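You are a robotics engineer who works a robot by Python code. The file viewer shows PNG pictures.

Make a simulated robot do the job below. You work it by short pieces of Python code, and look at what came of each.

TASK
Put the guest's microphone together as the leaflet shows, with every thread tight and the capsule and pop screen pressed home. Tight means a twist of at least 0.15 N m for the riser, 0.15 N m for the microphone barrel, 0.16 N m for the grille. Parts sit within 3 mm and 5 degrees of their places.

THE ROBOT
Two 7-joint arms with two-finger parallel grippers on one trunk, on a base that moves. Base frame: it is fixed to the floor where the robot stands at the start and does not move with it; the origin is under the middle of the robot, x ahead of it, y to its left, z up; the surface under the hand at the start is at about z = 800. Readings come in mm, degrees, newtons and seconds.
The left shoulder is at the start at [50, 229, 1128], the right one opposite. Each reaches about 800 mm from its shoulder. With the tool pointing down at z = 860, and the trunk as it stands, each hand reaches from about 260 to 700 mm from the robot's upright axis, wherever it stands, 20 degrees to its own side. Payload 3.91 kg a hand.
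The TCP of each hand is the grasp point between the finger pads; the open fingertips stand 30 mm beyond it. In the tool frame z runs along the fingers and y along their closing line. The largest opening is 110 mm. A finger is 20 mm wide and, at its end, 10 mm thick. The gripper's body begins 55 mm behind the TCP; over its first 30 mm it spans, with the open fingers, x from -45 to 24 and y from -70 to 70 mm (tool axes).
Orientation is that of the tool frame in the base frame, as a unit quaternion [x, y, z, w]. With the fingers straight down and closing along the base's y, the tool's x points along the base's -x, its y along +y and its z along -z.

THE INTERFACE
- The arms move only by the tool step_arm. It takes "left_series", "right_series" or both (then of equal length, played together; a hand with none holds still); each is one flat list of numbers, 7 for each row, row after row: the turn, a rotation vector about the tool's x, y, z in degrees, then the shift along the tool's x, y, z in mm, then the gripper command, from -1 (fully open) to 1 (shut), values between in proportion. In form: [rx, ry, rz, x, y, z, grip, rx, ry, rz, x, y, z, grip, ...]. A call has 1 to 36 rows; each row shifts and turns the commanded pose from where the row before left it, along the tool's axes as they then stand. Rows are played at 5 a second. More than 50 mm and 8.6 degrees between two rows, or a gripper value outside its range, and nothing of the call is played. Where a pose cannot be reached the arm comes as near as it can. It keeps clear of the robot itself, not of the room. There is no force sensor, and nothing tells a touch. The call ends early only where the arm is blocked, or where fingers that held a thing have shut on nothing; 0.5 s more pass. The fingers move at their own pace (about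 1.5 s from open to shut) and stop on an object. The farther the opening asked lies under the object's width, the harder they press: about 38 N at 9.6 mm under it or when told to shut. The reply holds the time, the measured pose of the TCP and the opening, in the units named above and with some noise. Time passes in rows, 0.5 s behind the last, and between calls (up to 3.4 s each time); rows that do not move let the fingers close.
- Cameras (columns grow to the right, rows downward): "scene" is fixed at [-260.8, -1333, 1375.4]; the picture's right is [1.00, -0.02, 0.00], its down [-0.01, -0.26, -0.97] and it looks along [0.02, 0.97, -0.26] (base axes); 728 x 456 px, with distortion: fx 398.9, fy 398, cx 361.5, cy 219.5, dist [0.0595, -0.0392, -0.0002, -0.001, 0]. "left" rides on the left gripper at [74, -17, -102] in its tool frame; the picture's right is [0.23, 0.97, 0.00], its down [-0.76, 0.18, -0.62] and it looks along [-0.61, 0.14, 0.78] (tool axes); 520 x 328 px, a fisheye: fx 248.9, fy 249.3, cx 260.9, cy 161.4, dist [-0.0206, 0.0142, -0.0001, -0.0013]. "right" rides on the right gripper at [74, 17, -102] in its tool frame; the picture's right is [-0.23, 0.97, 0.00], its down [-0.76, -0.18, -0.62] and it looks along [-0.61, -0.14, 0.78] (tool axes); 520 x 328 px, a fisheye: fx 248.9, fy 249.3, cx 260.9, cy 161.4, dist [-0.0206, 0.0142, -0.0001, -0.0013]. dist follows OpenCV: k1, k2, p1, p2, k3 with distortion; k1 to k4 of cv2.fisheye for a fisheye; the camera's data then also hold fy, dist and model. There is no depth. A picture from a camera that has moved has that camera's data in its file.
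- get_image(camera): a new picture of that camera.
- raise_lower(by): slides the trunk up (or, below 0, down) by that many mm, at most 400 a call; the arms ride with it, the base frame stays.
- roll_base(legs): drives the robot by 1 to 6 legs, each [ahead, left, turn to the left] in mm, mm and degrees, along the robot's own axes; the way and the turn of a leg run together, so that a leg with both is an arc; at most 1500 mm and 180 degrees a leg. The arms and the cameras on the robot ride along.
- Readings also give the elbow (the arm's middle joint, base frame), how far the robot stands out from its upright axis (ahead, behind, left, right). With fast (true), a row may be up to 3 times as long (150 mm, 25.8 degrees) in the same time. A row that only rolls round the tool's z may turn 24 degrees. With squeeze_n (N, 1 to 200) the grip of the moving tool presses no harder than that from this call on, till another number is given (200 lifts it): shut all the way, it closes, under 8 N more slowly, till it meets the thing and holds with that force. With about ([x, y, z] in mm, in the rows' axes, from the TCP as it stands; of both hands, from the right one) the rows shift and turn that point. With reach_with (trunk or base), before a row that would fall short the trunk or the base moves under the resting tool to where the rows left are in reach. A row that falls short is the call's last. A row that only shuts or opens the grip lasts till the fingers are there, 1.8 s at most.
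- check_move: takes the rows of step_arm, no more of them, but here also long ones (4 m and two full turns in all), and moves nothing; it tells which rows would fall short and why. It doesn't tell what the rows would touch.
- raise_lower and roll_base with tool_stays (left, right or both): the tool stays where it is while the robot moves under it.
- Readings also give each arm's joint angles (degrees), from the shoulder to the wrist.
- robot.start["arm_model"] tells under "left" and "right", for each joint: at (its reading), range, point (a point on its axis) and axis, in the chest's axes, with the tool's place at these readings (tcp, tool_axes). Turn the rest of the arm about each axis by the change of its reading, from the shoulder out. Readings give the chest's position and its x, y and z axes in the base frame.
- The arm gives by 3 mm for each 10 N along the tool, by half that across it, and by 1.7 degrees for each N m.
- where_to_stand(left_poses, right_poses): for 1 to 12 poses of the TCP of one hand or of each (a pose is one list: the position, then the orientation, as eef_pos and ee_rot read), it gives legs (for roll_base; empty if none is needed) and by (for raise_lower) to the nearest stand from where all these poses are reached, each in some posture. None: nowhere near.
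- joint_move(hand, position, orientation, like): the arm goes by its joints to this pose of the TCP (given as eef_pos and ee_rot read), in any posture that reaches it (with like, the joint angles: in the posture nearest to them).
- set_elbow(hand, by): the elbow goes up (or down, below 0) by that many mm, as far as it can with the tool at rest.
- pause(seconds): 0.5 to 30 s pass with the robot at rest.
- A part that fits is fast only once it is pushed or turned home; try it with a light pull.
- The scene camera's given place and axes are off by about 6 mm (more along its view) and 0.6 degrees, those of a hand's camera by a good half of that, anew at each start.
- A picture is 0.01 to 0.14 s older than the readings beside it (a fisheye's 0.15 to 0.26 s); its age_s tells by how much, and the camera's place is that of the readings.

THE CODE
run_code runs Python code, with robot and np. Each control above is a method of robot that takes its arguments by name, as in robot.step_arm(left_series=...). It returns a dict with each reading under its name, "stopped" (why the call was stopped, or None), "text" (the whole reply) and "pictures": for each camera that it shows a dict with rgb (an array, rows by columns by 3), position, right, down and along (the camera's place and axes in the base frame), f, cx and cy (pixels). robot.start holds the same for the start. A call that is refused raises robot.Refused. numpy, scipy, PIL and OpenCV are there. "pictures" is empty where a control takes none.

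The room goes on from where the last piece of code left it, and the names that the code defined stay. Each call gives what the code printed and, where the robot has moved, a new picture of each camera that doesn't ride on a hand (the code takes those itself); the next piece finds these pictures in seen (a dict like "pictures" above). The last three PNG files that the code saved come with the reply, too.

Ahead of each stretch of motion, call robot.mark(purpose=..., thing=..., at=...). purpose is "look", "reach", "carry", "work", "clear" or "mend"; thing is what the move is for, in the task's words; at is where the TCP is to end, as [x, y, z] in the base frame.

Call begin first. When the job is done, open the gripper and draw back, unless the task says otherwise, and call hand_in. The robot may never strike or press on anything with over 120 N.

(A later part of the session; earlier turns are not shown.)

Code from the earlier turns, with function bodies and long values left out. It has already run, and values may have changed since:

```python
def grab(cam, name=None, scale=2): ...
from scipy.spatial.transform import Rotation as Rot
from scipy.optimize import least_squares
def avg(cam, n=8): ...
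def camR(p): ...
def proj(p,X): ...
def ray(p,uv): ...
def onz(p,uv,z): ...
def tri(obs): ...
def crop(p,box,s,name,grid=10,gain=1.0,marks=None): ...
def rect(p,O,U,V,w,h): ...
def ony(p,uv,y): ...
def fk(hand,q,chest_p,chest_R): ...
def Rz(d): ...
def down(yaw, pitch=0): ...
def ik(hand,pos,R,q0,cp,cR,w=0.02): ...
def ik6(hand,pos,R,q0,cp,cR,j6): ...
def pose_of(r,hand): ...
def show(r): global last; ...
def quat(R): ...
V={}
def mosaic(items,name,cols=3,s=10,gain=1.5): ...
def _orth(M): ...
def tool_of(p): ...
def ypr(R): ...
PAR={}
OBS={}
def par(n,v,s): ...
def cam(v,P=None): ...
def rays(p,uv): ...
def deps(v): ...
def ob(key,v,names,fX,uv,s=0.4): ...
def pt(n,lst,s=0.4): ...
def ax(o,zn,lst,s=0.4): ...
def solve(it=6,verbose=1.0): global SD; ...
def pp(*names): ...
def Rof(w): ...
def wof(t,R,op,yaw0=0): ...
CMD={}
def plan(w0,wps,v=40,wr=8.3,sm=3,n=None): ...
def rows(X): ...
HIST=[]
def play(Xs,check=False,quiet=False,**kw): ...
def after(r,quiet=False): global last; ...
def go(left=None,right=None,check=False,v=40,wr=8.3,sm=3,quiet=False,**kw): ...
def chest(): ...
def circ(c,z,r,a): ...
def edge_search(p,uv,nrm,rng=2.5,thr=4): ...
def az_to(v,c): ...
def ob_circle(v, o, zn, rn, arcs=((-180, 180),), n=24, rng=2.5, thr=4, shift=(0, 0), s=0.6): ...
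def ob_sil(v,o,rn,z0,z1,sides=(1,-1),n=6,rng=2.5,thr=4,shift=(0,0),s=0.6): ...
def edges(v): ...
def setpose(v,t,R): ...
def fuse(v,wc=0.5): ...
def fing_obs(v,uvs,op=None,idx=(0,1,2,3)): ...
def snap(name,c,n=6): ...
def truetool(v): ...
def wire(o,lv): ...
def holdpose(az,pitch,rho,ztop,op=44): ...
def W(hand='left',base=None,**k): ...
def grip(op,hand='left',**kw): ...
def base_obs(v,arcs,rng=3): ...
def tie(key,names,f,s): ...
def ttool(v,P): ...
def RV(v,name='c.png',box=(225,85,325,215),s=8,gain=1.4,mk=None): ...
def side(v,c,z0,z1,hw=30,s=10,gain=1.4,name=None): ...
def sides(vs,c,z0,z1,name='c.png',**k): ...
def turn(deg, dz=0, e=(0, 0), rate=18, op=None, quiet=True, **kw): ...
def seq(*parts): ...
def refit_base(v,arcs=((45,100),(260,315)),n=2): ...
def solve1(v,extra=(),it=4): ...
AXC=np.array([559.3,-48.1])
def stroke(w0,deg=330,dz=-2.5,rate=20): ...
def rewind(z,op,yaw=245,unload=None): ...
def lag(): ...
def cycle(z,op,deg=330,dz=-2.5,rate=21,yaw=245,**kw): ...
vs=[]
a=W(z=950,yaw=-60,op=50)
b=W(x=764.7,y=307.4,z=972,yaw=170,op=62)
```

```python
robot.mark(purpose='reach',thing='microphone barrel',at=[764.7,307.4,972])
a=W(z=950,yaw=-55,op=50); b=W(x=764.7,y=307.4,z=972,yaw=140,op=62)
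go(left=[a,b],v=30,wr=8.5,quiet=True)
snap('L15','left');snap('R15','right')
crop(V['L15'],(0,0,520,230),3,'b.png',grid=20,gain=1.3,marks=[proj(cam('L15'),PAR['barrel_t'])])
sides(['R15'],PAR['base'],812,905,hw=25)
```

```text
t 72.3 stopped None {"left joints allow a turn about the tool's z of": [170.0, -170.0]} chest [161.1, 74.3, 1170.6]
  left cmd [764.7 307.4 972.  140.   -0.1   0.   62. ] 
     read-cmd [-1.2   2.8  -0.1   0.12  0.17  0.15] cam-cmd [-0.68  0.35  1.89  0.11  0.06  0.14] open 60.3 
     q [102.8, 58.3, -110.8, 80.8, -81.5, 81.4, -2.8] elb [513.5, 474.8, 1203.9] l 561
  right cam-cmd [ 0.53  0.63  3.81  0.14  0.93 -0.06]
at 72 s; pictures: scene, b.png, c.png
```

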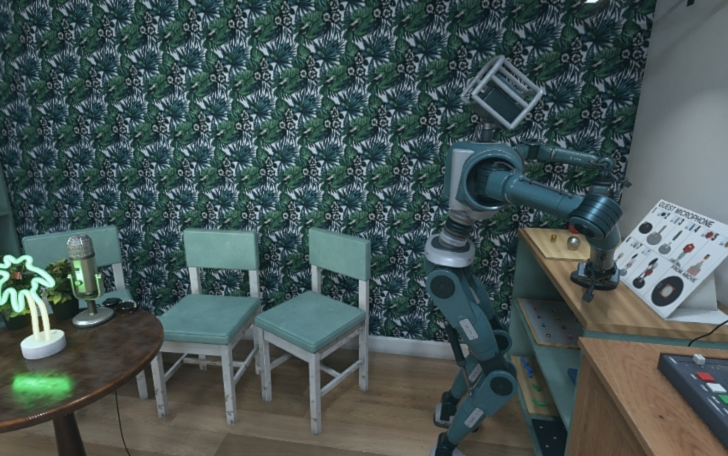

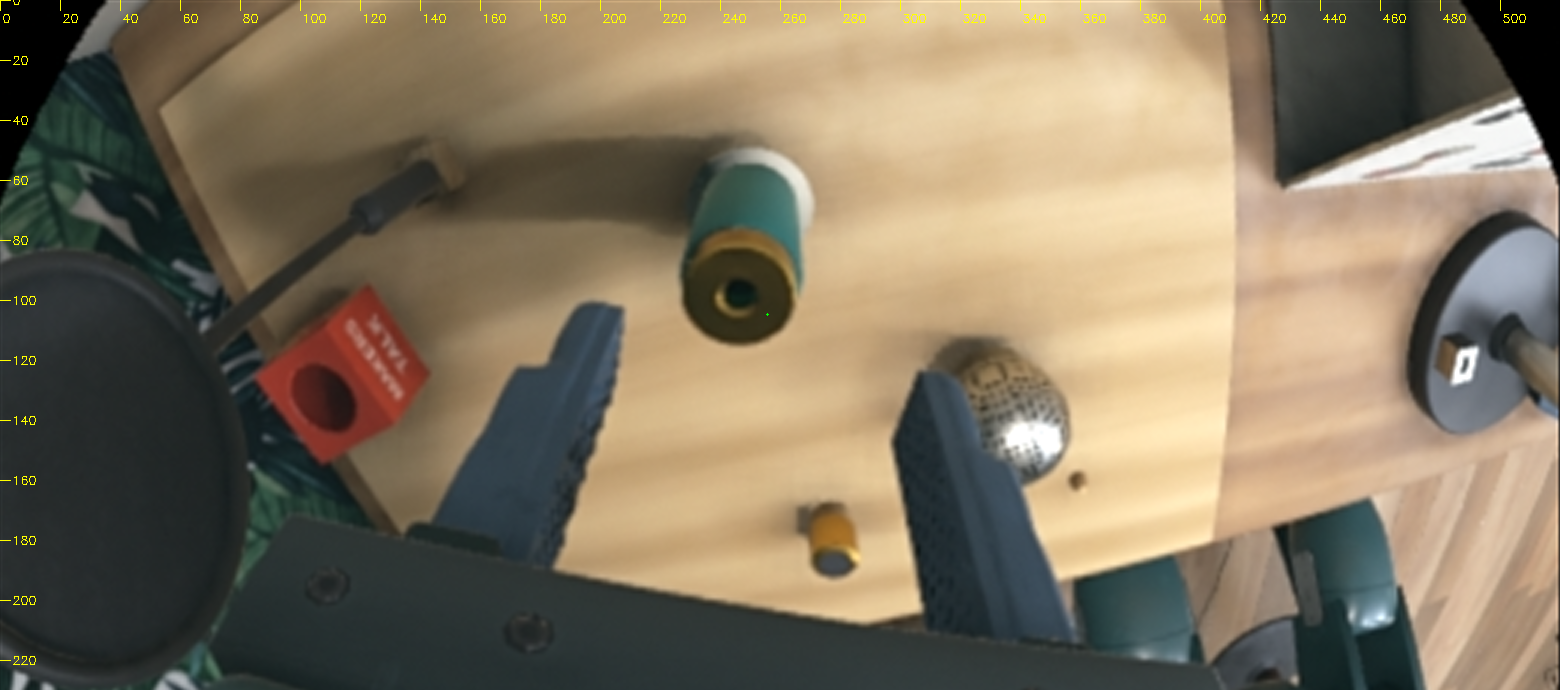

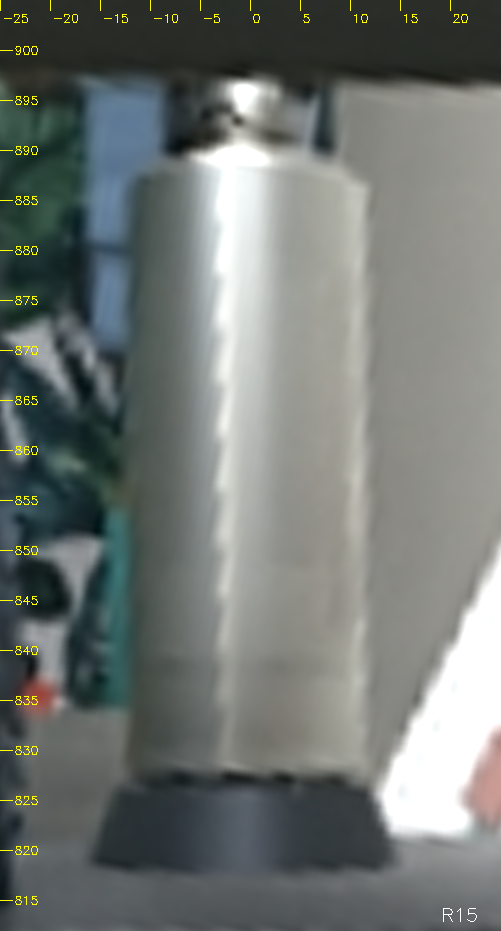

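```python
free=[x for x in HIST if x[0]=='left' and x[1] in (16.0,17.8,23.1,33.0,66.0,72.3)]
for x in free:
    print(x[1],[Rot.from_matrix(Rof(x[k])@Rof(x[2]).T).as_rotvec(degrees=True) for k in (3,4)],(x[3]-x[2])[:3],(x[4]-x[2])[:3])
crop(V['L15'],(215,40,285,120),10,'a.png',gain=1.5)
crop(V['L15'],(60,35,165,165),9,'b.png',gain=1.4)
mosaic([('L15',(278,180),20),('L15',(340,140),30),('L15',(430,60),15),('L15',(488,120),15)],'c.png',4)
```

```text
16.0 [array([0.01, 0.11, 0.13]), array([0.05, 0.06, 0.25])] [-0.4  0.2  0.7] [-0.46  0.37  1.77]
17.8 [array([0.02, 0.1 , 0.13]), array([0.07, 0.06, 0.14])] [0.35 1.98 1.2 ] [0.85 0.19 1.05]
23.1 [array([0.02, 0.11, 0.03]), array([-0.04,  0.24, -0.08])] [2.2 1.7 0.2] [1.4  1.38 2.84]
33.0 [array([ 0.13, -0.09, -0.  ]), array([ 0.04, -0.03, -0.06])] [ 0.3  0.7 -0.9] [ 0.46 -0.34  1.82]
66.0 [array([-0.18, -0.09,  0.11]), array([-0.01, -0.01,  0.02])] [0.6 0.5 0.2] [-0.28 -0.44  1.29]
72.3 [array([-0.  ,  0.22,  0.12]), array([-0.07,  0.14,  0.11])] [-1.2  2.8 -0.1] [-0.68  0.35  1.89]
at 72 s; pictures: a.png, b.png, c.png
```

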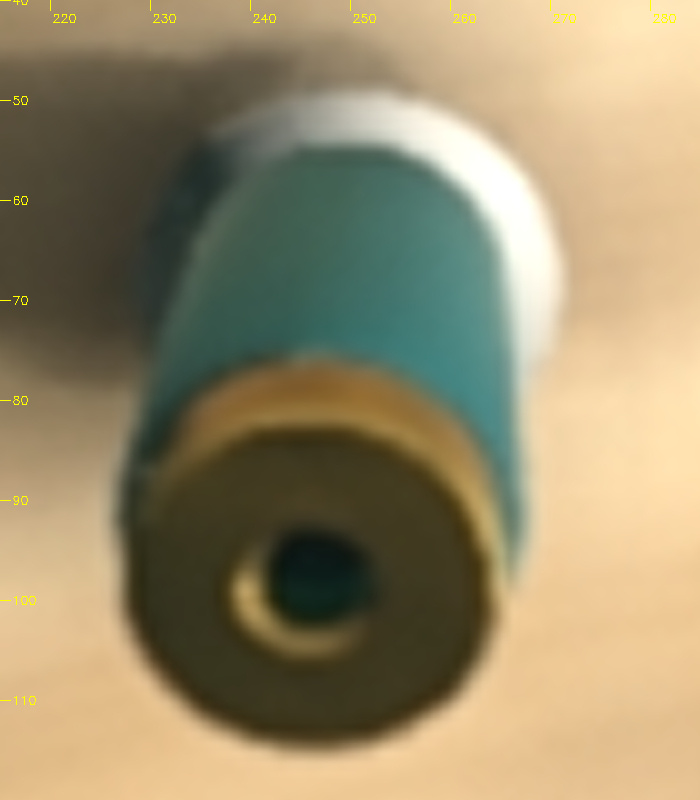

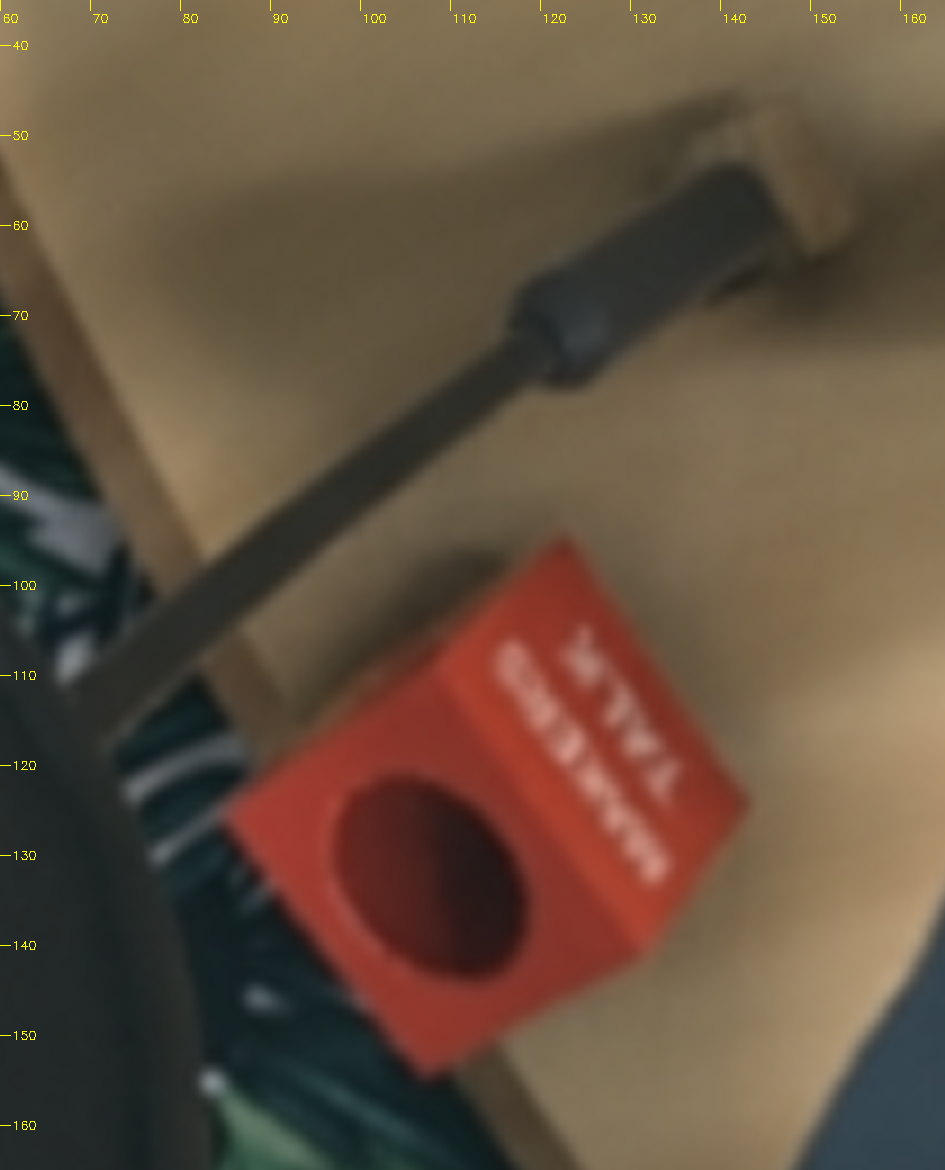

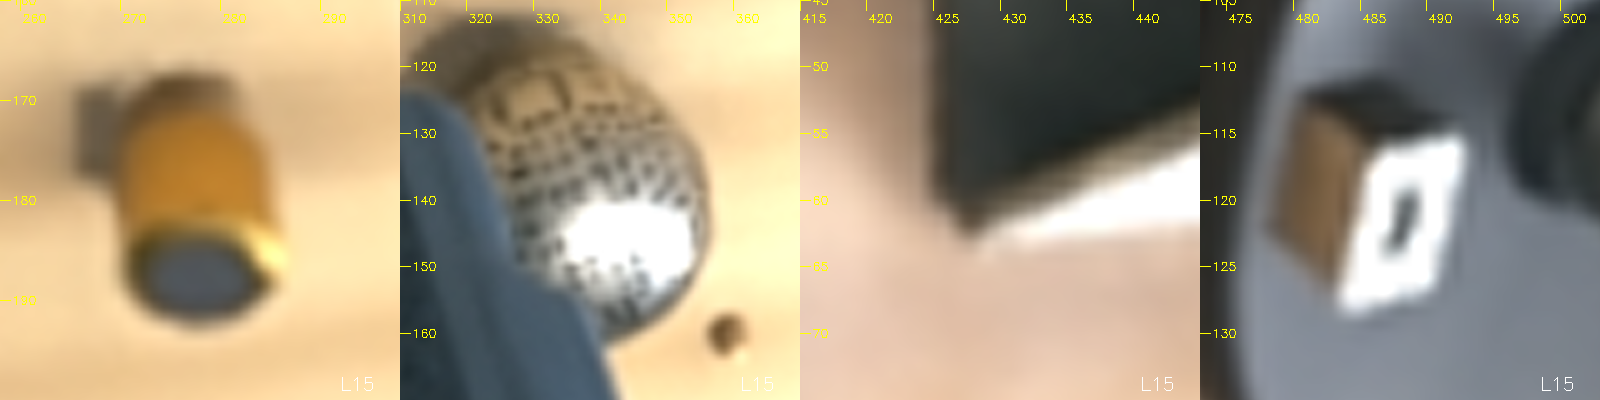

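```python
for k in [k for k in OBS if k[0]=='barrel_t']: del OBS[k]
par('bar',[772,309],30);par('bar_z2',915,20);par('bar_r2',13,3);par('bar_r',15,3);par('col_z',840,10);par('col_r',20,3);par('bar_z1',905,20)
ax('bar','bar_z2',[('L2',(98.5,137.8)),('R2',(468.7,62.4)),('S0',(597.2,221.5)),('L15',(246.1,98.7))],0.5)
pt('caps_t',[('L15',(277.7,187.7))]);pt('sock',[('L15',(488,121.8))],0.5)
par('flag',[803,509],30);par('flag_yaw',-10,20);par('flag_h',25,5);par('flag_z',850,15)
def flagpts(P,idx,z,o='flag'):
    c=np.array([[1,-1],[-1,-1],[-1,1],[1,1]])[list(idx)]*P['flag_h'][0]
    return np.c_[c@Rz(P[o+'_yaw'][0])[:2,:2].T+P[o],np.full(len(c),z)]
ob('flag_top','L15',['flag','flag_yaw','flag_h','flag_z'],lambda P:flagpts(P,(0,1,2,3),P['flag_z'][0]),[(108.3,108.3),(131.3,141.2),(107.5,155.3),(84.5,125.5)],0.5)
ob('flag_bot','L15',['flag','flag_yaw','flag_h','tray_z'],lambda P:flagpts(P,(0,1),P['tray_z'][0]),[(123,94),(143.7,124.2)],0.5)
ax('flag','flag_z',[('S0',(577,224)),('R0',(469,147.5)),('L15',(107.6,132.6))],0.5)
solve(3,9)
for it in range(2):
    ob_circle('L15','bar','bar_z2','bar_r2',[(90,270)],36);ob_circle('L2','bar','bar_z2','bar_r2',[(130,250)],36)
    ob_sil('L15','bar','bar_r',865,900);ob_circle('L15','bar','col_z','col_r',[(-100,20)],36,rng=3);ob_circle('L15','bar','col_z','bar_r',[(-80,20)],36,rng=3)
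    ob_circle('L2','bar','tray_z','bar_r',[(-60,60)],36);ob_sil('R2','bar','bar_r',850,895)
    solve(3,9)
pp('bar','bar_z2','bar_r2','bar_r','col_z','col_r','flag','flag_yaw','flag_h','flag_z','base','sock','v_L15','tray_z','m_left')
t,R=truetool('L15');print('true-cmd',t-CMD['left'][:3])
mk=wire(PAR['bar'],[(PAR['bar_z2'],PAR['bar_r2'][0]),(PAR['bar_z2']-12,PAR['bar_r'][0]),(PAR['col_z'],PAR['col_r'][0]),(PAR['tray_z'],PAR['bar_r'][0])])
mosaic([(v,proj(cam(v),mk.mean(0)),h,[proj(cam(v),mk)]) for v,h in [('L2',35),('L15',40),('R2',22),('S0',16),('R6',30),('R3',30)]],'b.png',3,gain=1.2)
```

```text
bar [770.4  313.23] +- [0.5  0.51]
bar_z2 [910.78] +- [0.77]
bar_r2 [13.67] +- [0.2]
bar_r [15.85] +- [0.15]
col_z [837.35] +- [1.59]
col_r [21.16] +- [0.26]
flag [794.87 498.14] +- [0.71 1.06]
flag_yaw [-3.5] +- [0.52]
flag_h [25.03] +- [0.27]
flag_z [852.07] +- [0.93]
base [559.63 -47.39] +- [0.28 0.31]
sock [570.63   5.66 833.94] +- [0.38 0.43 0.75]
v_L15 [ 0.5  -0.15 -0.02 -0.01 -0.05 -0.  ] +- [0.51 0.47 0.61 0.07 0.06 0.06]
tray_z [811.99] +- [0.64]
m_left [ 3.38  0.63 -5.03 -0.23 -0.17  0.18] +- [0.24 0.41 0.5  0.1  0.07 0.06]
true-cmd [-1.21  1.57  0.3 ]
at 72 s; pictures: b.png
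```

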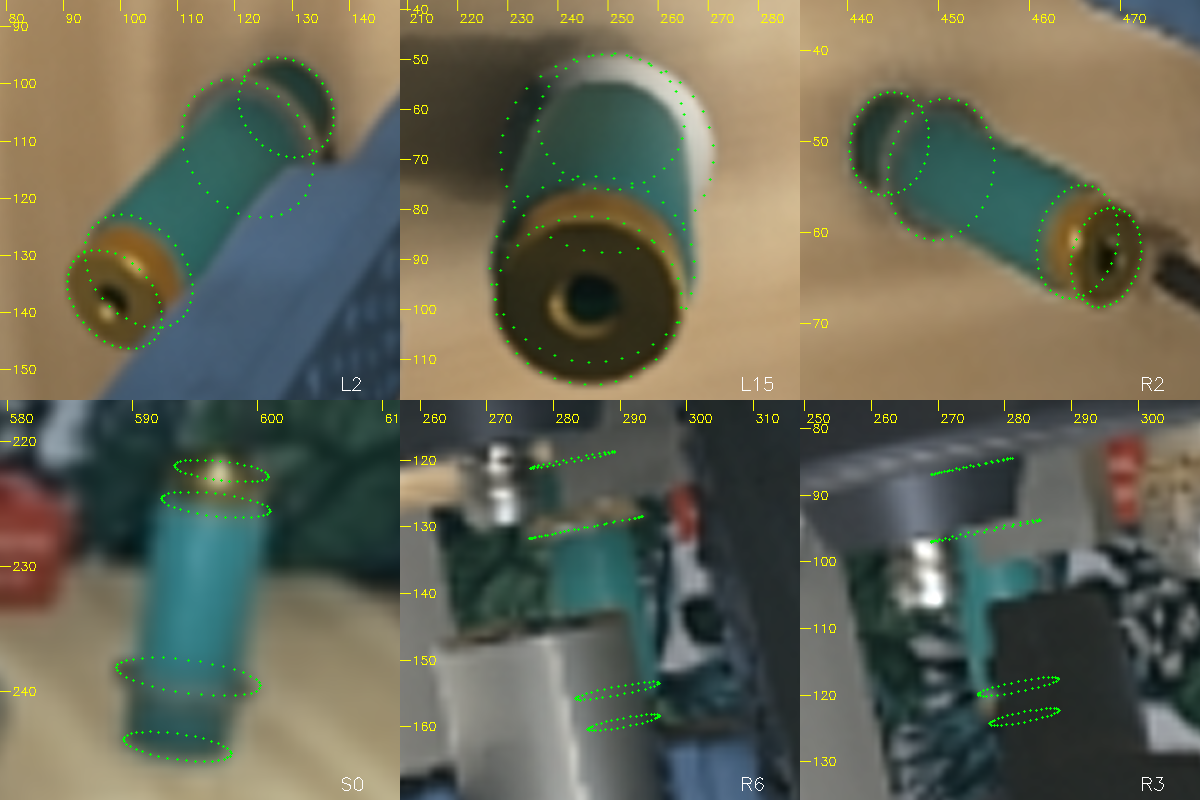

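```python
robot.mark(purpose='reach',thing='microphone barrel',at=[770.4,313.2,890])
a=W(x=771.4,y=311.8,z=945,yaw=150,pitch=0); b=W(base=a,z=889.5,yaw=168)
go(left=[a,b],v=20,quiet=True)
snap('L16','left');snap('R16','right'); deps('L16')
for it in range(3):
    ob_circle('L16','bar','bar_z2','bar_r2',[(85,140),(220,275)],48,rng=4); ob_sil('L16','bar','bar_r',860,895,n=8,rng=4);ob_circle('L16','bar','col_z','col_r',[(-100,100)],36,rng=4)
    solve1('L16')
solve(2,9)
t,R=truetool('L16');print('tool',t,'bar in tool',R.T@(np.r_[PAR['bar'],PAR['bar_z2']]-t),'world',PAR['bar']-t[:2]);pp('bar','bar_z2','bar_r2','bar_r','col_z','col_r')
crop(V['L16'],(0,0,520,230),3,'b.png',grid=20,gain=1.3)
mk=wire(PAR['bar'],[(PAR['bar_z2'],PAR['bar_r2'][0]),(PAR['bar_z2']-12,PAR['bar_r'][0]),(PAR['col_z'],PAR['col_r'][0]),(PAR['tray_z'],PAR['bar_r'][0])])
crop(V['L16'],(190,80,320,215),7,'a.png',gain=1.5,marks=[proj(cam('L16'),mk)])
```

```text
t 74.1 stopped None {"left joints allow a turn about the tool's z of": [190.0, -150.0]} chest [160.8, 73.9, 1172.0]
  left cmd [771.4 311.8 889.5 168.    0.    0.   62. ] 
     read-cmd [-2.1   1.8  -0.3   0.41  0.14 -0.22] cam-cmd [-1.55 -1.05  1.23  0.33  0.13 -0.11] open 60.3 
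     q [94.4, 55.2, -114.9, 76.0, -82.1, 70.3, 23.6] elb [528.1, 459.9, 1181.6] l 549
  right cam-cmd [ 0.53  0.63  3.81  0.14  0.93 -0.06]
tool [769.75 313.56 889.2 ] bar in tool [  0.67   0.54 -21.84] world [ 0.58 -0.76]
bar [770.33 312.81] +- [0.46 0.42]
bar_z2 [911.03] +- [0.71]
bar_r2 [13.77] +- [0.14]
bar_r [15.83] +- [0.11]
col_z [838.2] +- [1.12]
col_r [20.89] +- [0.16]
at 74 s; pictures: scene, b.png, a.png
```

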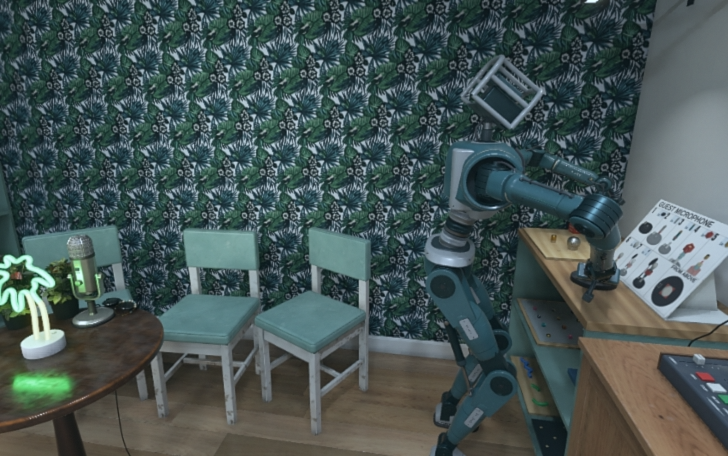

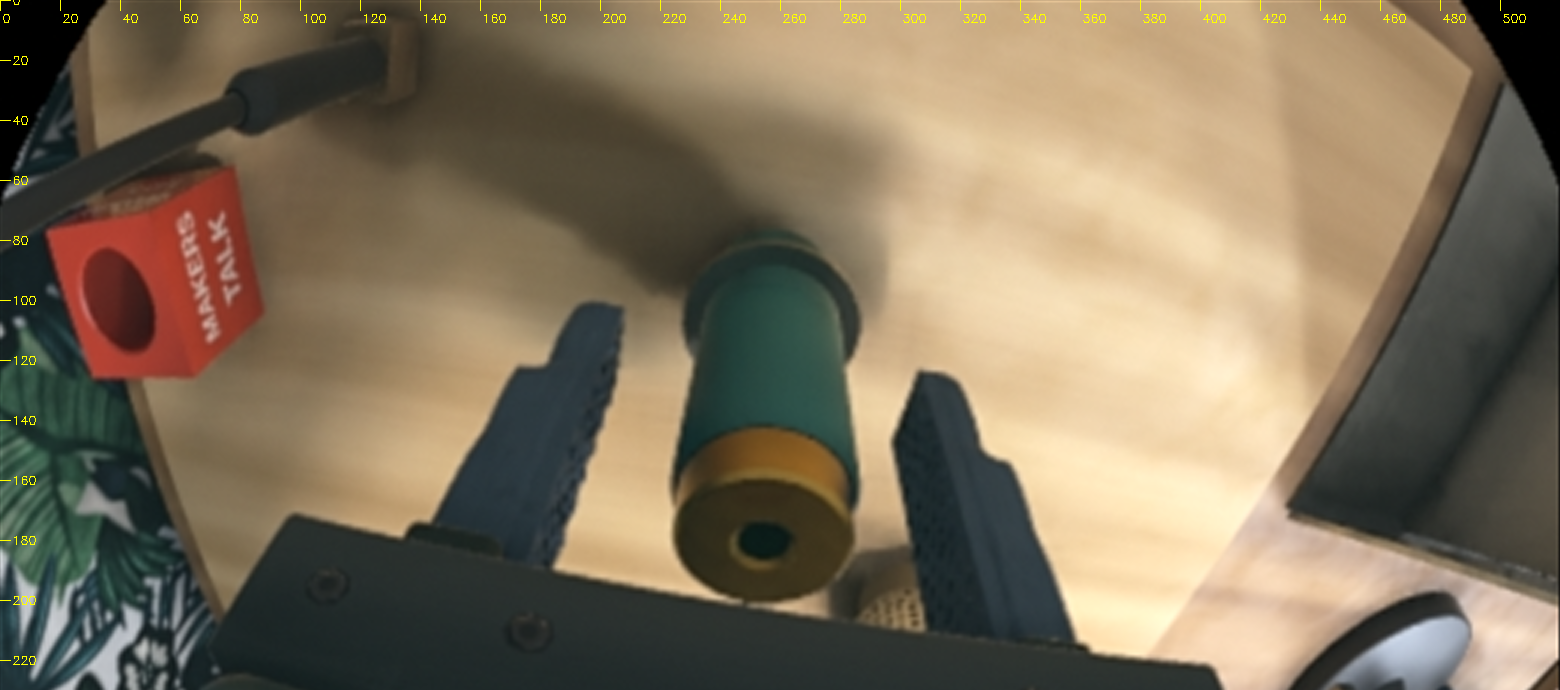

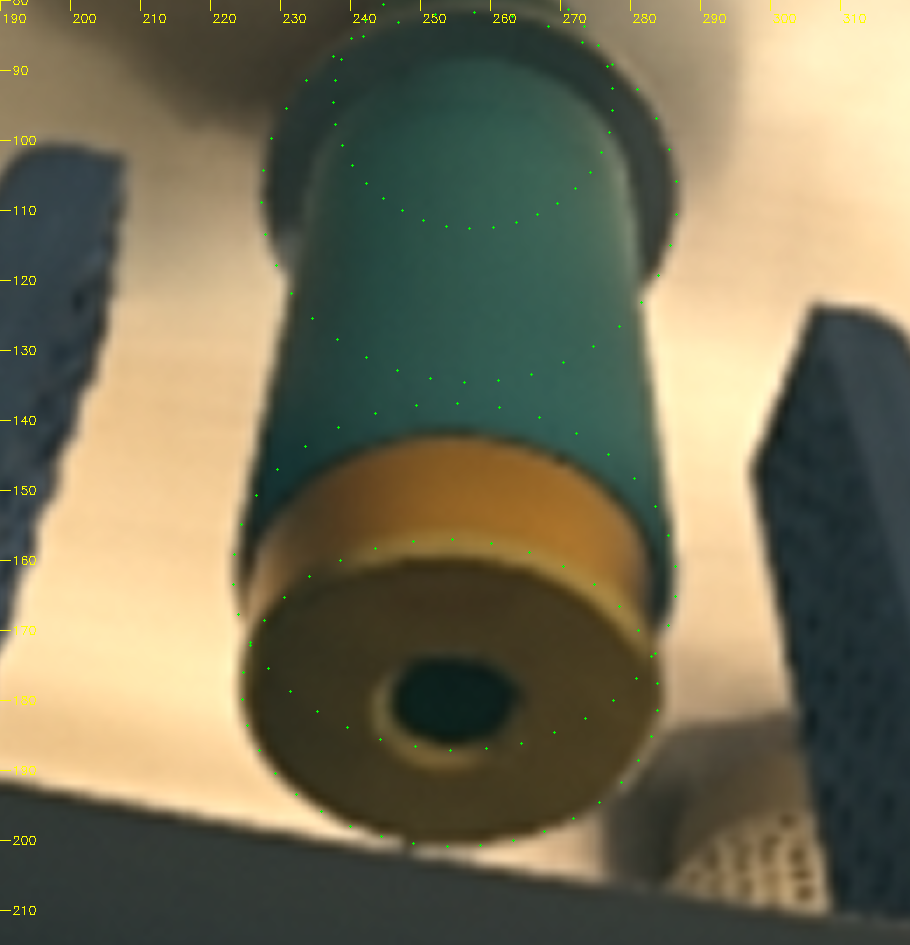

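```python
play({'left':np.array([CMD['left'],W(dx=0.4,dy=-0.6,op=48),W(dx=0.4,dy=-0.6,op=0)])},quiet=True,squeeze_n=16)
snap('L17','left')
assert 26<last['left_opening']<35
robot.mark(purpose='carry',thing='microphone barrel',at=[559.3,-48.1,978])
a=W(z=915); a2=W(z=985,yaw=176); b=W(x=AXC[0],y=AXC[1],z=1000,yaw=243); c=W(base=b,z=977,yaw=245)
go(left=[a,a2,b,c],v=[12,28,34,12],quiet=True)
snap('L18','left');snap('R18','right')
crop(V['L17'],(190,70,320,215),5,'a.png',gain=1.5)
crop(V['L18'],(170,0,340,215),5,'b.png',gain=1.5)
sides(['R18'],PAR['base'],860,905,hw=25)
```

```text
t 76.4 stopped None {"left joints allow a turn about the tool's z of": [190.0, -150.0]} chest [160.9, 74.0, 1172.0]
  left cmd [771.8 311.2 889.5 168.    0.    0.    0. ] 
     read-cmd [-0.3   0.8  -0.8   0.29 -0.1  -0.13] cam-cmd [-1.34  2.01  1.15  0.31 -0.15 -0.18] open 31.9 
     q [94.3, 55.2, -114.8, 75.9, -82.2, 70.1, 23.7] elb [528.1, 459.9, 1181.6] l 549
  right cam-cmd [ 0.51  0.65  3.79  0.15  0.92 -0.06]
t 80.9 stopped None {"left joints allow a turn about the tool's z of": [330.0, -10.0]} chest [160.9, 73.9, 1172.0]
  left cmd [559.3 -48.1 977.  245.    0.    0.    0. ] 
     read-cmd [ 0.4  -0.9  -1.    0.09 -0.1   0.06] cam-cmd [-0.89 -0.16  0.12 -0.   -0.14  0.  ] open 31.9 
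     q [106.0, 12.2, -109.4, 97.1, -75.8, 72.9, 161.6] elb [570.7, 238.9, 1252.4] l 339
  right cam-cmd [ 0.62  0.64  3.84  0.15  0.94 -0.06]
at 81 s; pictures: scene, a.png, b.png, c.png
```

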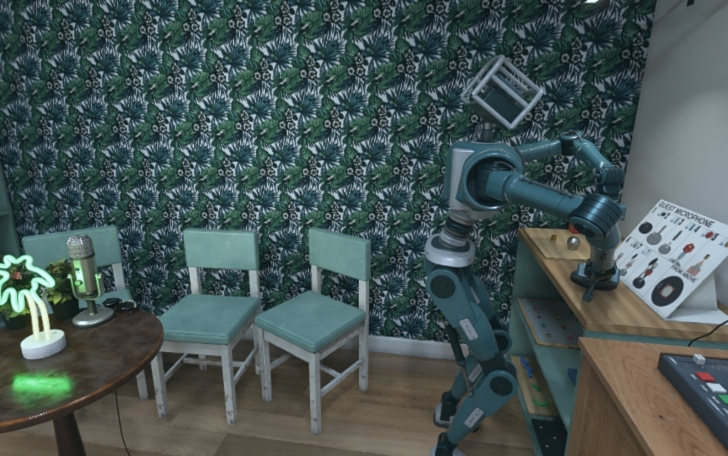

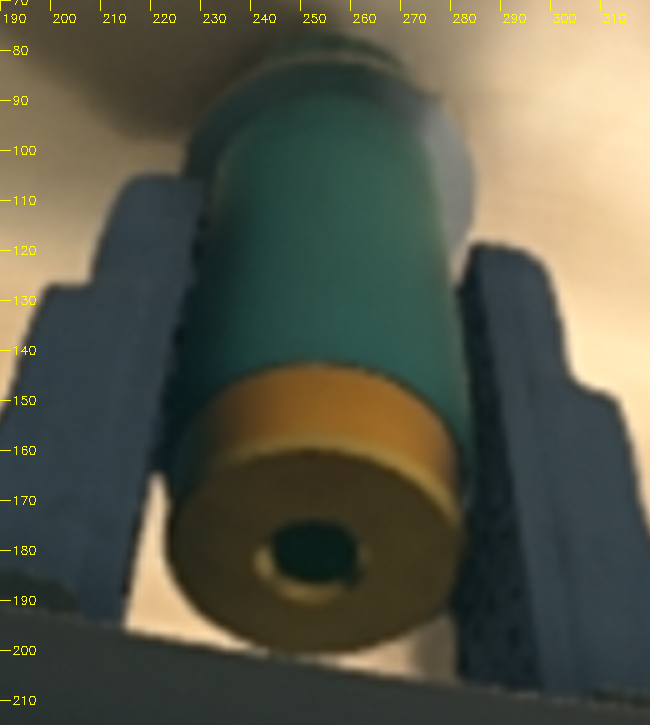

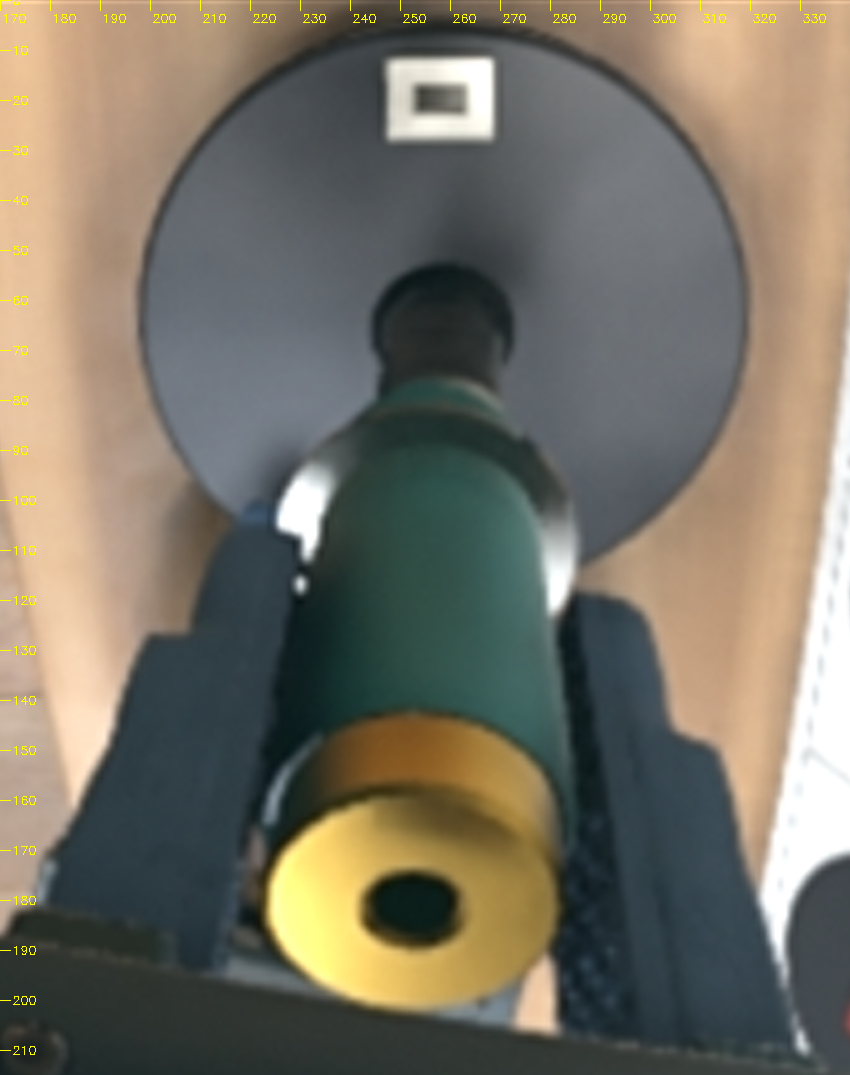

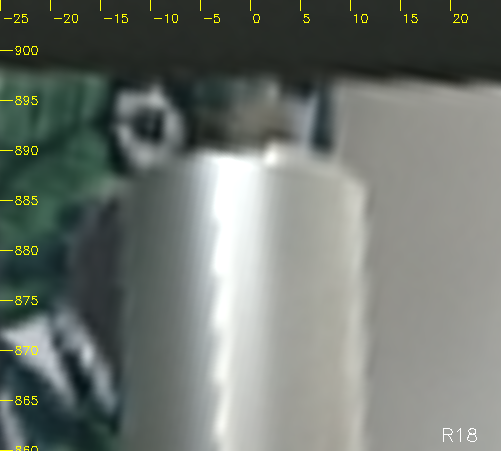

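```python
pt('sock',[('L18',(258,19.7))],0.4)
refit_base('L18',((30,115),(245,330)))
def held(v,o,circles,sils=(),xy=None,rng=3):
    # circles: (z, radius name, arcs) with known heights
    t,R=truetool(v); par(o,t[:2] if xy is None else xy,10)
    for i,(z,rn,arcs) in enumerate(circles): par(f'{o}_z{i}',z,0.3)
    for it in range(3):
        for i,(z,rn,arcs) in enumerate(circles): ob_circle(v,o,f'{o}_z{i}',rn,arcs,48,rng=rng)
        for rn,z0,z1 in sils: ob_sil(v,o,rn,z0,z1,n=8,rng=rng)
        fs=[f for (d,f,s) in OBS.values() if o in d]
        def F(x):
            PAR[o]=x.copy(); return np.concatenate([f(PAR) for f in fs])
        s=least_squares(F,PAR[o].copy(),loss='cauchy',f_scale=2); res=F(s.x)
    for k in [k for k,(d,f,s_) in OBS.items() if o in d]: del OBS[k]
    c=PAR[o].copy()
    for k in [k for k in PAR if k==o or k.startswith(o+'_z')]: del PAR[k]
    print(o,c,'base-part',PAR['base']-c,'in tool',(R.T@(np.r_[c,circles[0][0]]-t)),'rms',round(np.sqrt(np.mean(res**2))*.6,2)); return c
t,R=truetool('L18'); dz=t[2]-truetool('L16')[0][2]; print(t,dz)
held('L18','btop',[(PAR['bar_z2'][0]+dz,'bar_r2',[(85,140),(220,275)])])
held('L18','bcol',[(PAR['col_z'][0]+dz,'col_r',[(-100,-45),(45,100)])])
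held('L18','bbot',[(PAR['tray_z'][0]+dz,'bar_r',[(-35,35)])])
```

```text
L18 true-cmd [-0.95  0.29  0.77] axis in tool [0.92 0.96]
[558.35 -47.81 977.77] 88.57174930644896
btop [558.32 -48.06] base-part [1.29 0.67] in tool [ -0.2    0.08 -21.84] rms 1.0
bcol [558.43 -46.92] base-part [ 1.18 -0.47] in tool [ 0.76 -0.31 51.  ] rms 0.36
bbot [558.8  -46.06] base-part [ 0.81 -1.33] in tool [ 1.65 -0.34 76.99] rms 0.83
at 81 s; pictures: none, as the robot has not moved
```

```python
held('L16','btop',[(PAR['bar_z2'][0],'bar_r2',[(85,140),(220,275)])])
held('L16','bcol',[(PAR['col_z'][0],'col_r',[(-100,-45),(45,100)])])
held('L16','bbot',[(PAR['tray_z'][0],'bar_r',[(-35,35)])])
robot.mark(purpose='carry',thing='microphone barrel',at=[559.6,-47.6,968])
go(left=[W(dx=1.1,dy=-0.4,dz=-3),W(dx=1.1,dy=-0.4,z=966.5)],v=4,sm=2,quiet=True)
snap('L19','left');snap('R19','right')
refit_base('L19',((30,115),(245,330)))
crop(V['L19'],(170,0,340,215),5,'b.png',gain=1.5)
sides(['R15','R19'],PAR['base'],860,905,hw=25)
```

```text
btop [770.36 312.87] base-part [-210.75 -360.25] in tool [  0.7    0.47 -21.84] rms 0.63
bcol [770.28 312.81] base-part [-210.67 -360.2 ] in tool [ 0.79  0.83 51.  ] rms 0.23
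bbot [768.42 307.57] base-part [-208.81 -354.96] in tool [ 0.08  6.43 76.96] rms 1.16
t 81.9 stopped None {"left joints allow a turn about the tool's z of": [330.0, -10.0]} chest [160.4, 74.1, 1172.2]
  left cmd [560.4 -48.5 966.5 245.    0.    0.    0. ] 
     read-cmd [ 1.    0.2   3.4   0.09 -0.1   0.06] cam-cmd [-0.77 -0.67  4.43  0.02 -0.13 -0.  ] open 31.9 
     q [105.3, 12.0, -109.9, 96.7, -76.4, 72.3, 161.4] elb [574.0, 238.5, 1248.7] l 339
  right cam-cmd [ 0.28  0.6   3.83  0.12  0.89 -0.07]
L19 true-cmd [-0.88  0.33  3.59] axis in tool [ 0.74 -0.25]
at 82 s; pictures: scene, b.png, c.png
```

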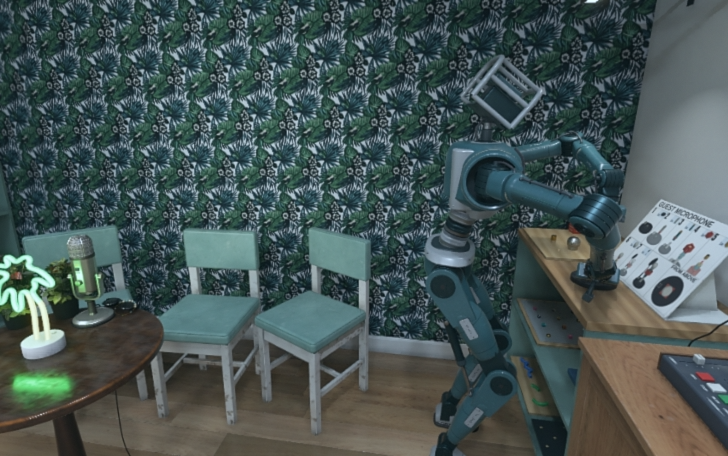

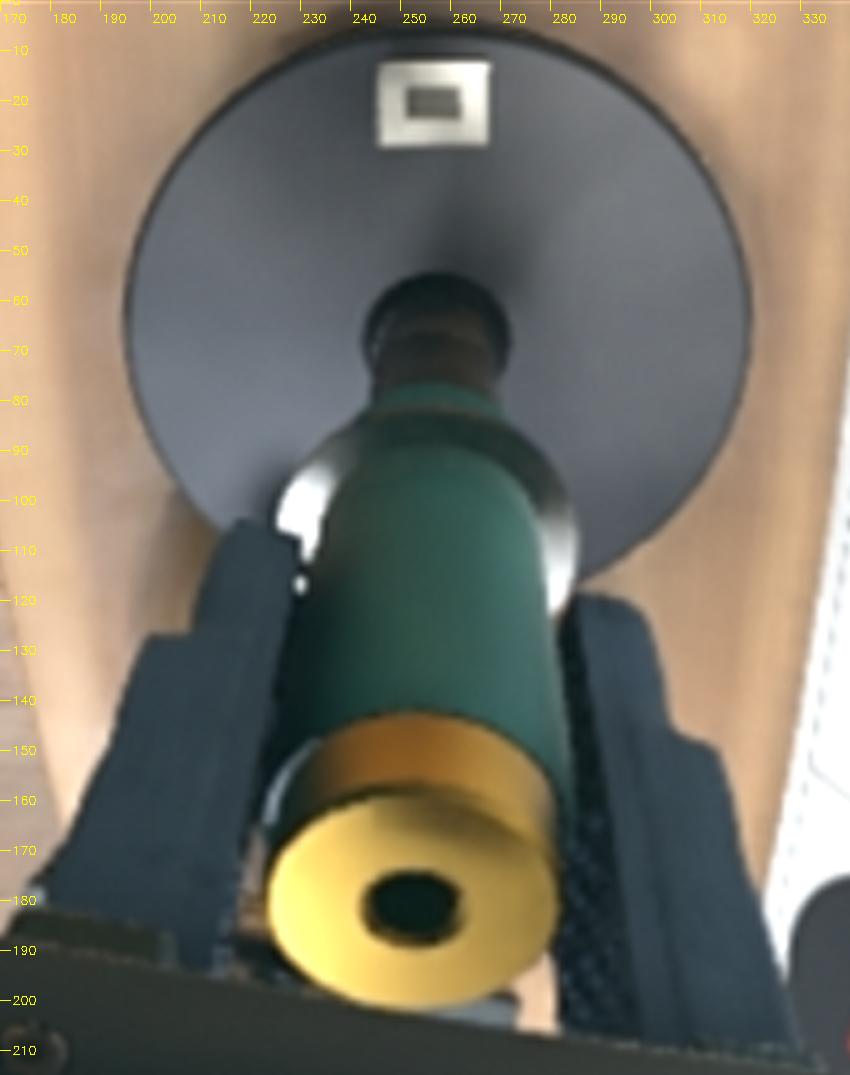

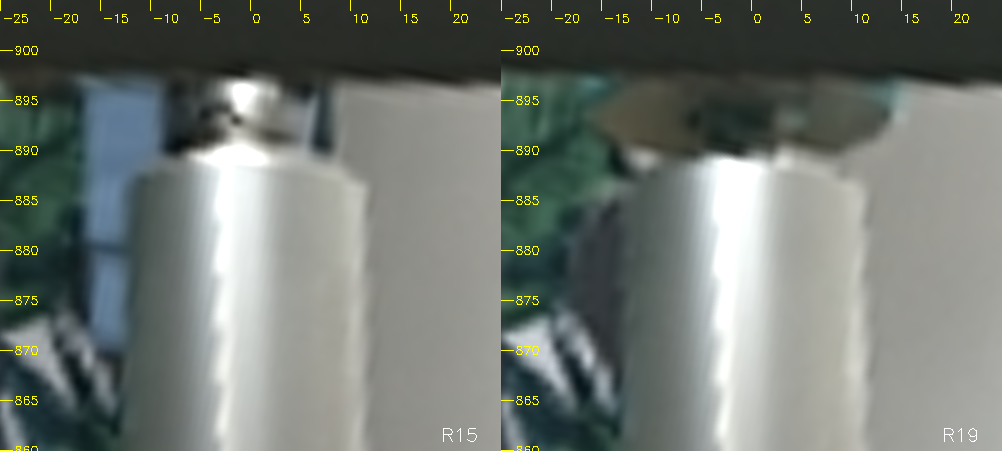

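```python
robot.mark(purpose='work',thing='microphone barrel',at=[559.6,-47.6,963])
turn(328,-1.2,e=(0.6,-0.2))
snap('L20','left');snap('R20','right');print('lag',lag())
refit_base('L20',((30,100),(245,330)))
sides(['R19','R20'],PAR['base'],870,902,hw=25,s=14)
```

```text
t 86.3 stopped None {"left joints allow a turn about the tool's z of": [0.0, -340.0]} chest [160.3, 73.4, 1172.0]
  left cmd [560.74 -48.44 965.3  -83.     0.     0.     0.  ] 
     read-cmd [-1.04  1.44  3.8   0.46 -0.17 -0.15] cam-cmd [-1.98 -1.12  4.25  0.38 -0.08 -0.16] open 31.9 
     q [94.4, 14.5, -97.6, 96.5, -86.2, 83.2, -164.7] elb [583.6, 249.0, 1191.7] l 352
  right cam-cmd [ 0.03  0.44  4.55  0.15  0.9  -0.07]
lag 0.4176220826164183
L20 true-cmd [-0.78  0.03  4.5 ] axis in tool [ 1.07 -0.22]
at 86 s; pictures: scene, c.png
```

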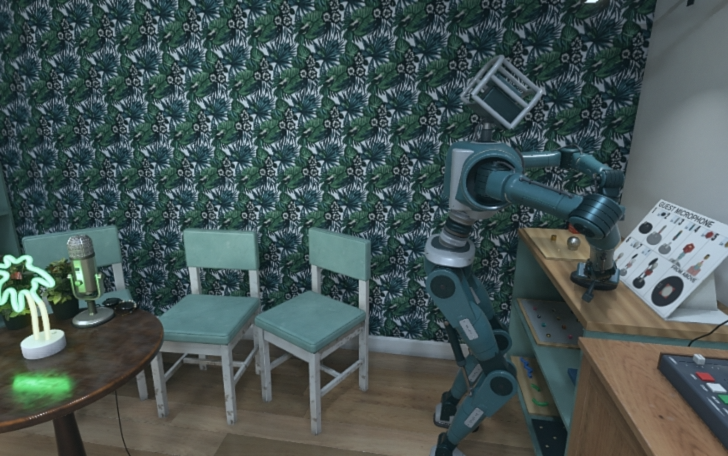

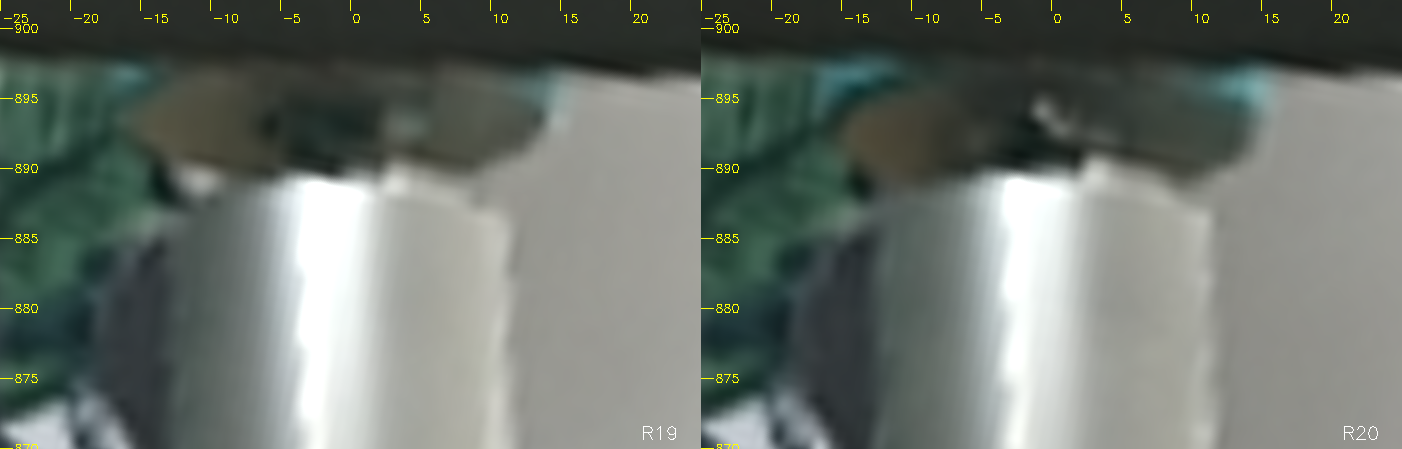

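```python
AXC=np.array([560.4,-47.7])
grip(46); print('lag',lag())
snap('L21','left');snap('R21','right')
refit_base('L21',((30,100),(245,330)))
held('L21','btop',[(891.5+99,'bar_r2',[(85,140),(220,275)])],rng=4)
sides(['R19','R21'],PAR['base'],870,902,hw=25,s=14)
crop(V['L21'],(170,0,340,215),5,'b.png',gain=1.5)
```

```text
t 86.9 stopped None {"left joints allow a turn about the tool's z of": [0.0, -340.0]} chest [161.8, 73.3, 1171.8]
  left cmd [560.74 -48.44 965.3  -83.     0.     0.    46.  ] 
     read-cmd [ 0.16  0.24 -0.8   0.46 -0.17 -0.15] cam-cmd [ 0.79  0.15 -0.32  0.37 -0.16 -0.05] open 46.9 
     q [94.1, 14.5, -98.0, 96.5, -86.7, 82.8, -164.7] elb [585.4, 249.9, 1190.5] l 353
  right cam-cmd [ 0.52  0.34  4.51  0.15  0.93 -0.07]
lag 0.4141395014625999
L21 true-cmd [ 0.45  0.1  -0.62] axis in tool [ 1.16 -1.44]
btop [559.95 -49.41] base-part [-0.34  2.02] in tool [ -0.82  -1.42 -25.82] rms 1.75
at 87 s; pictures: scene, c.png, b.png
```

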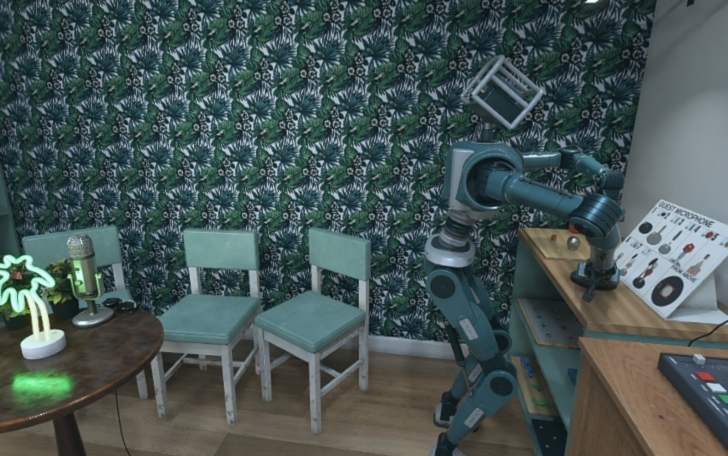

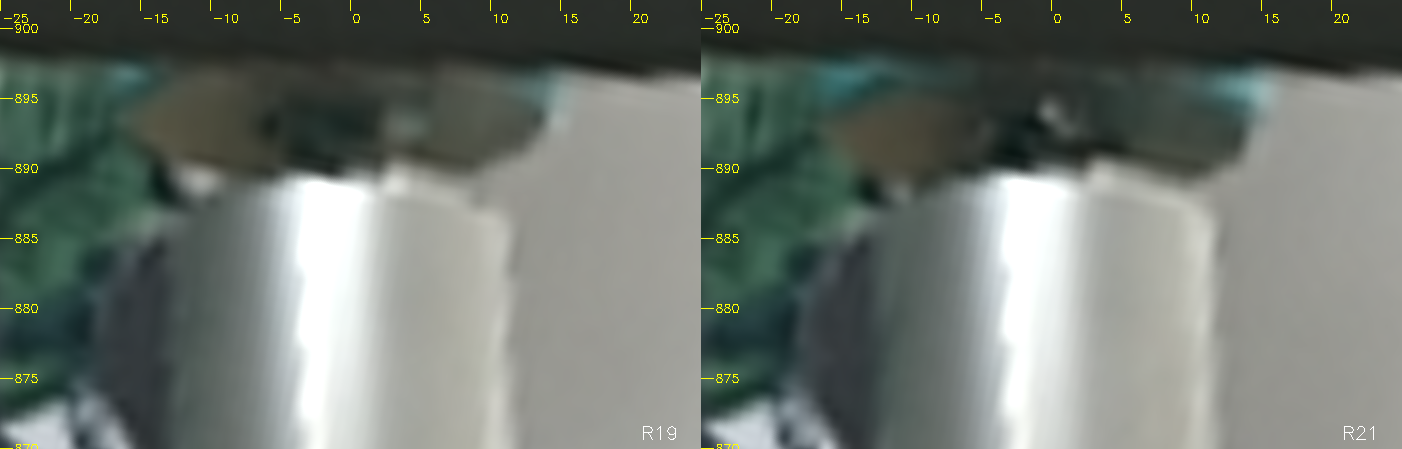

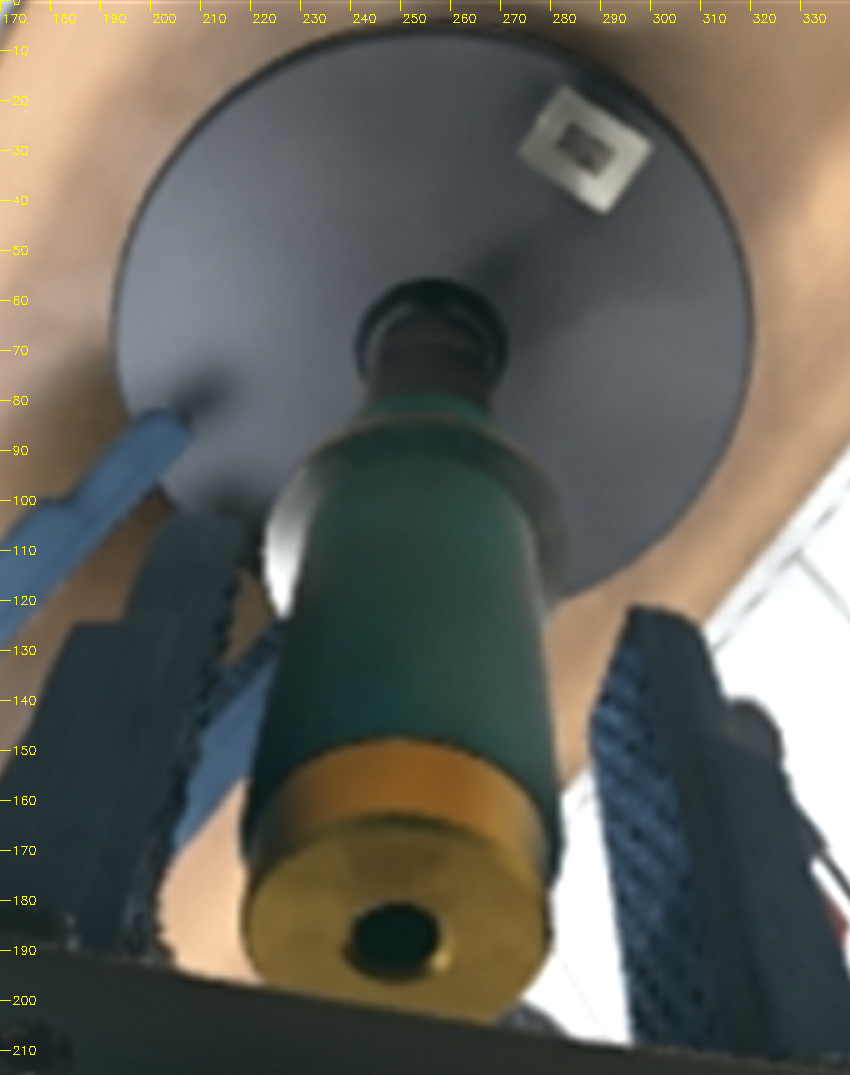

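```python
AXC=np.array([559.7,-47.6])
def rewind(z,op,yaw=245):
    a=CMD['left'].copy(); b=W(base=a,op=op); c=W(base=b,x=AXC[0],y=AXC[1],z=z,yaw=yaw)
    X=plan(b,[c],wr=23,sm=2)
    return X if a[6]==op else seq(np.array([a,b]),X)
vs=[]; z=968.5
for i in range(3):
    r=cycle(z,46); z-=1.2
    snap(f'R{22+i}','right'); snap(f'L{22+i}','left'); vs.append(f'R{22+i}')
    print('lag',lag())
    if r['stopped'] or lag()>0.7: break
sides(vs,PAR['base'],870,902,hw=25)
```

```text
t 95.4 stopped None {"left joints allow a turn about the tool's z of": [0.0, -340.0]} chest [161.7, 73.4, 1172.1]
  left cmd [559.7 -47.6 966.  -85.    0.    0.    0. ] 
     read-cmd [ 0.4  -1.3   0.4   0.35  0.01  0.16] cam-cmd [-1.02 -0.8   0.82  0.33 -0.03  0.16] open 31.4 
     q [94.2, 14.6, -97.9, 97.0, -86.8, 82.7, -166.3] elb [584.3, 250.0, 1192.4] l 353
  right cam-cmd [ 0.4   0.35  4.55  0.15  0.95 -0.06]
lag 0.34069101483888176
t 104.4 stopped None {"left joints allow a turn about the tool's z of": [0.0, -340.0]} chest [159.7, 74.1, 1172.3]
  left cmd [559.7 -47.6 964.8 -85.    0.    0.    0. ] 
     read-cmd [ 0.    0.3  -1.1   0.27 -0.08 -0.08] cam-cmd [-0.22  0.97  0.45  0.16 -0.08 -0.17] open 31.6 
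     q [94.0, 14.7, -98.1, 96.8, -86.8, 82.6, -166.8] elb [583.8, 249.1, 1191.1] l 352
  right cam-cmd [ 0.32  0.54  4.57  0.15  0.91 -0.06]
lag 0.21629749398323384
t 113.5 stopped None {"left joints allow a turn about the tool's z of": [0.0, -340.0]} chest [159.8, 73.8, 1172.6]
  left cmd [559.7 -47.6 963.6 -85.    0.    0.    0. ] 
     read-cmd [ 0.2   0.7  -1.3   0.19  0.08  0.08] cam-cmd [-0.28 -0.89 -0.53  0.11 -0.04  0.06] open 31.6 
     q [94.2, 14.5, -98.5, 96.9, -86.9, 82.2, -166.5] elb [584.0, 248.5, 1193.6] l 351
  right cam-cmd [ 0.4   0.35  4.53  0.15  0.94 -0.06]
lag 0.14769552788152396
at 113 s; pictures: scene, c.png
```

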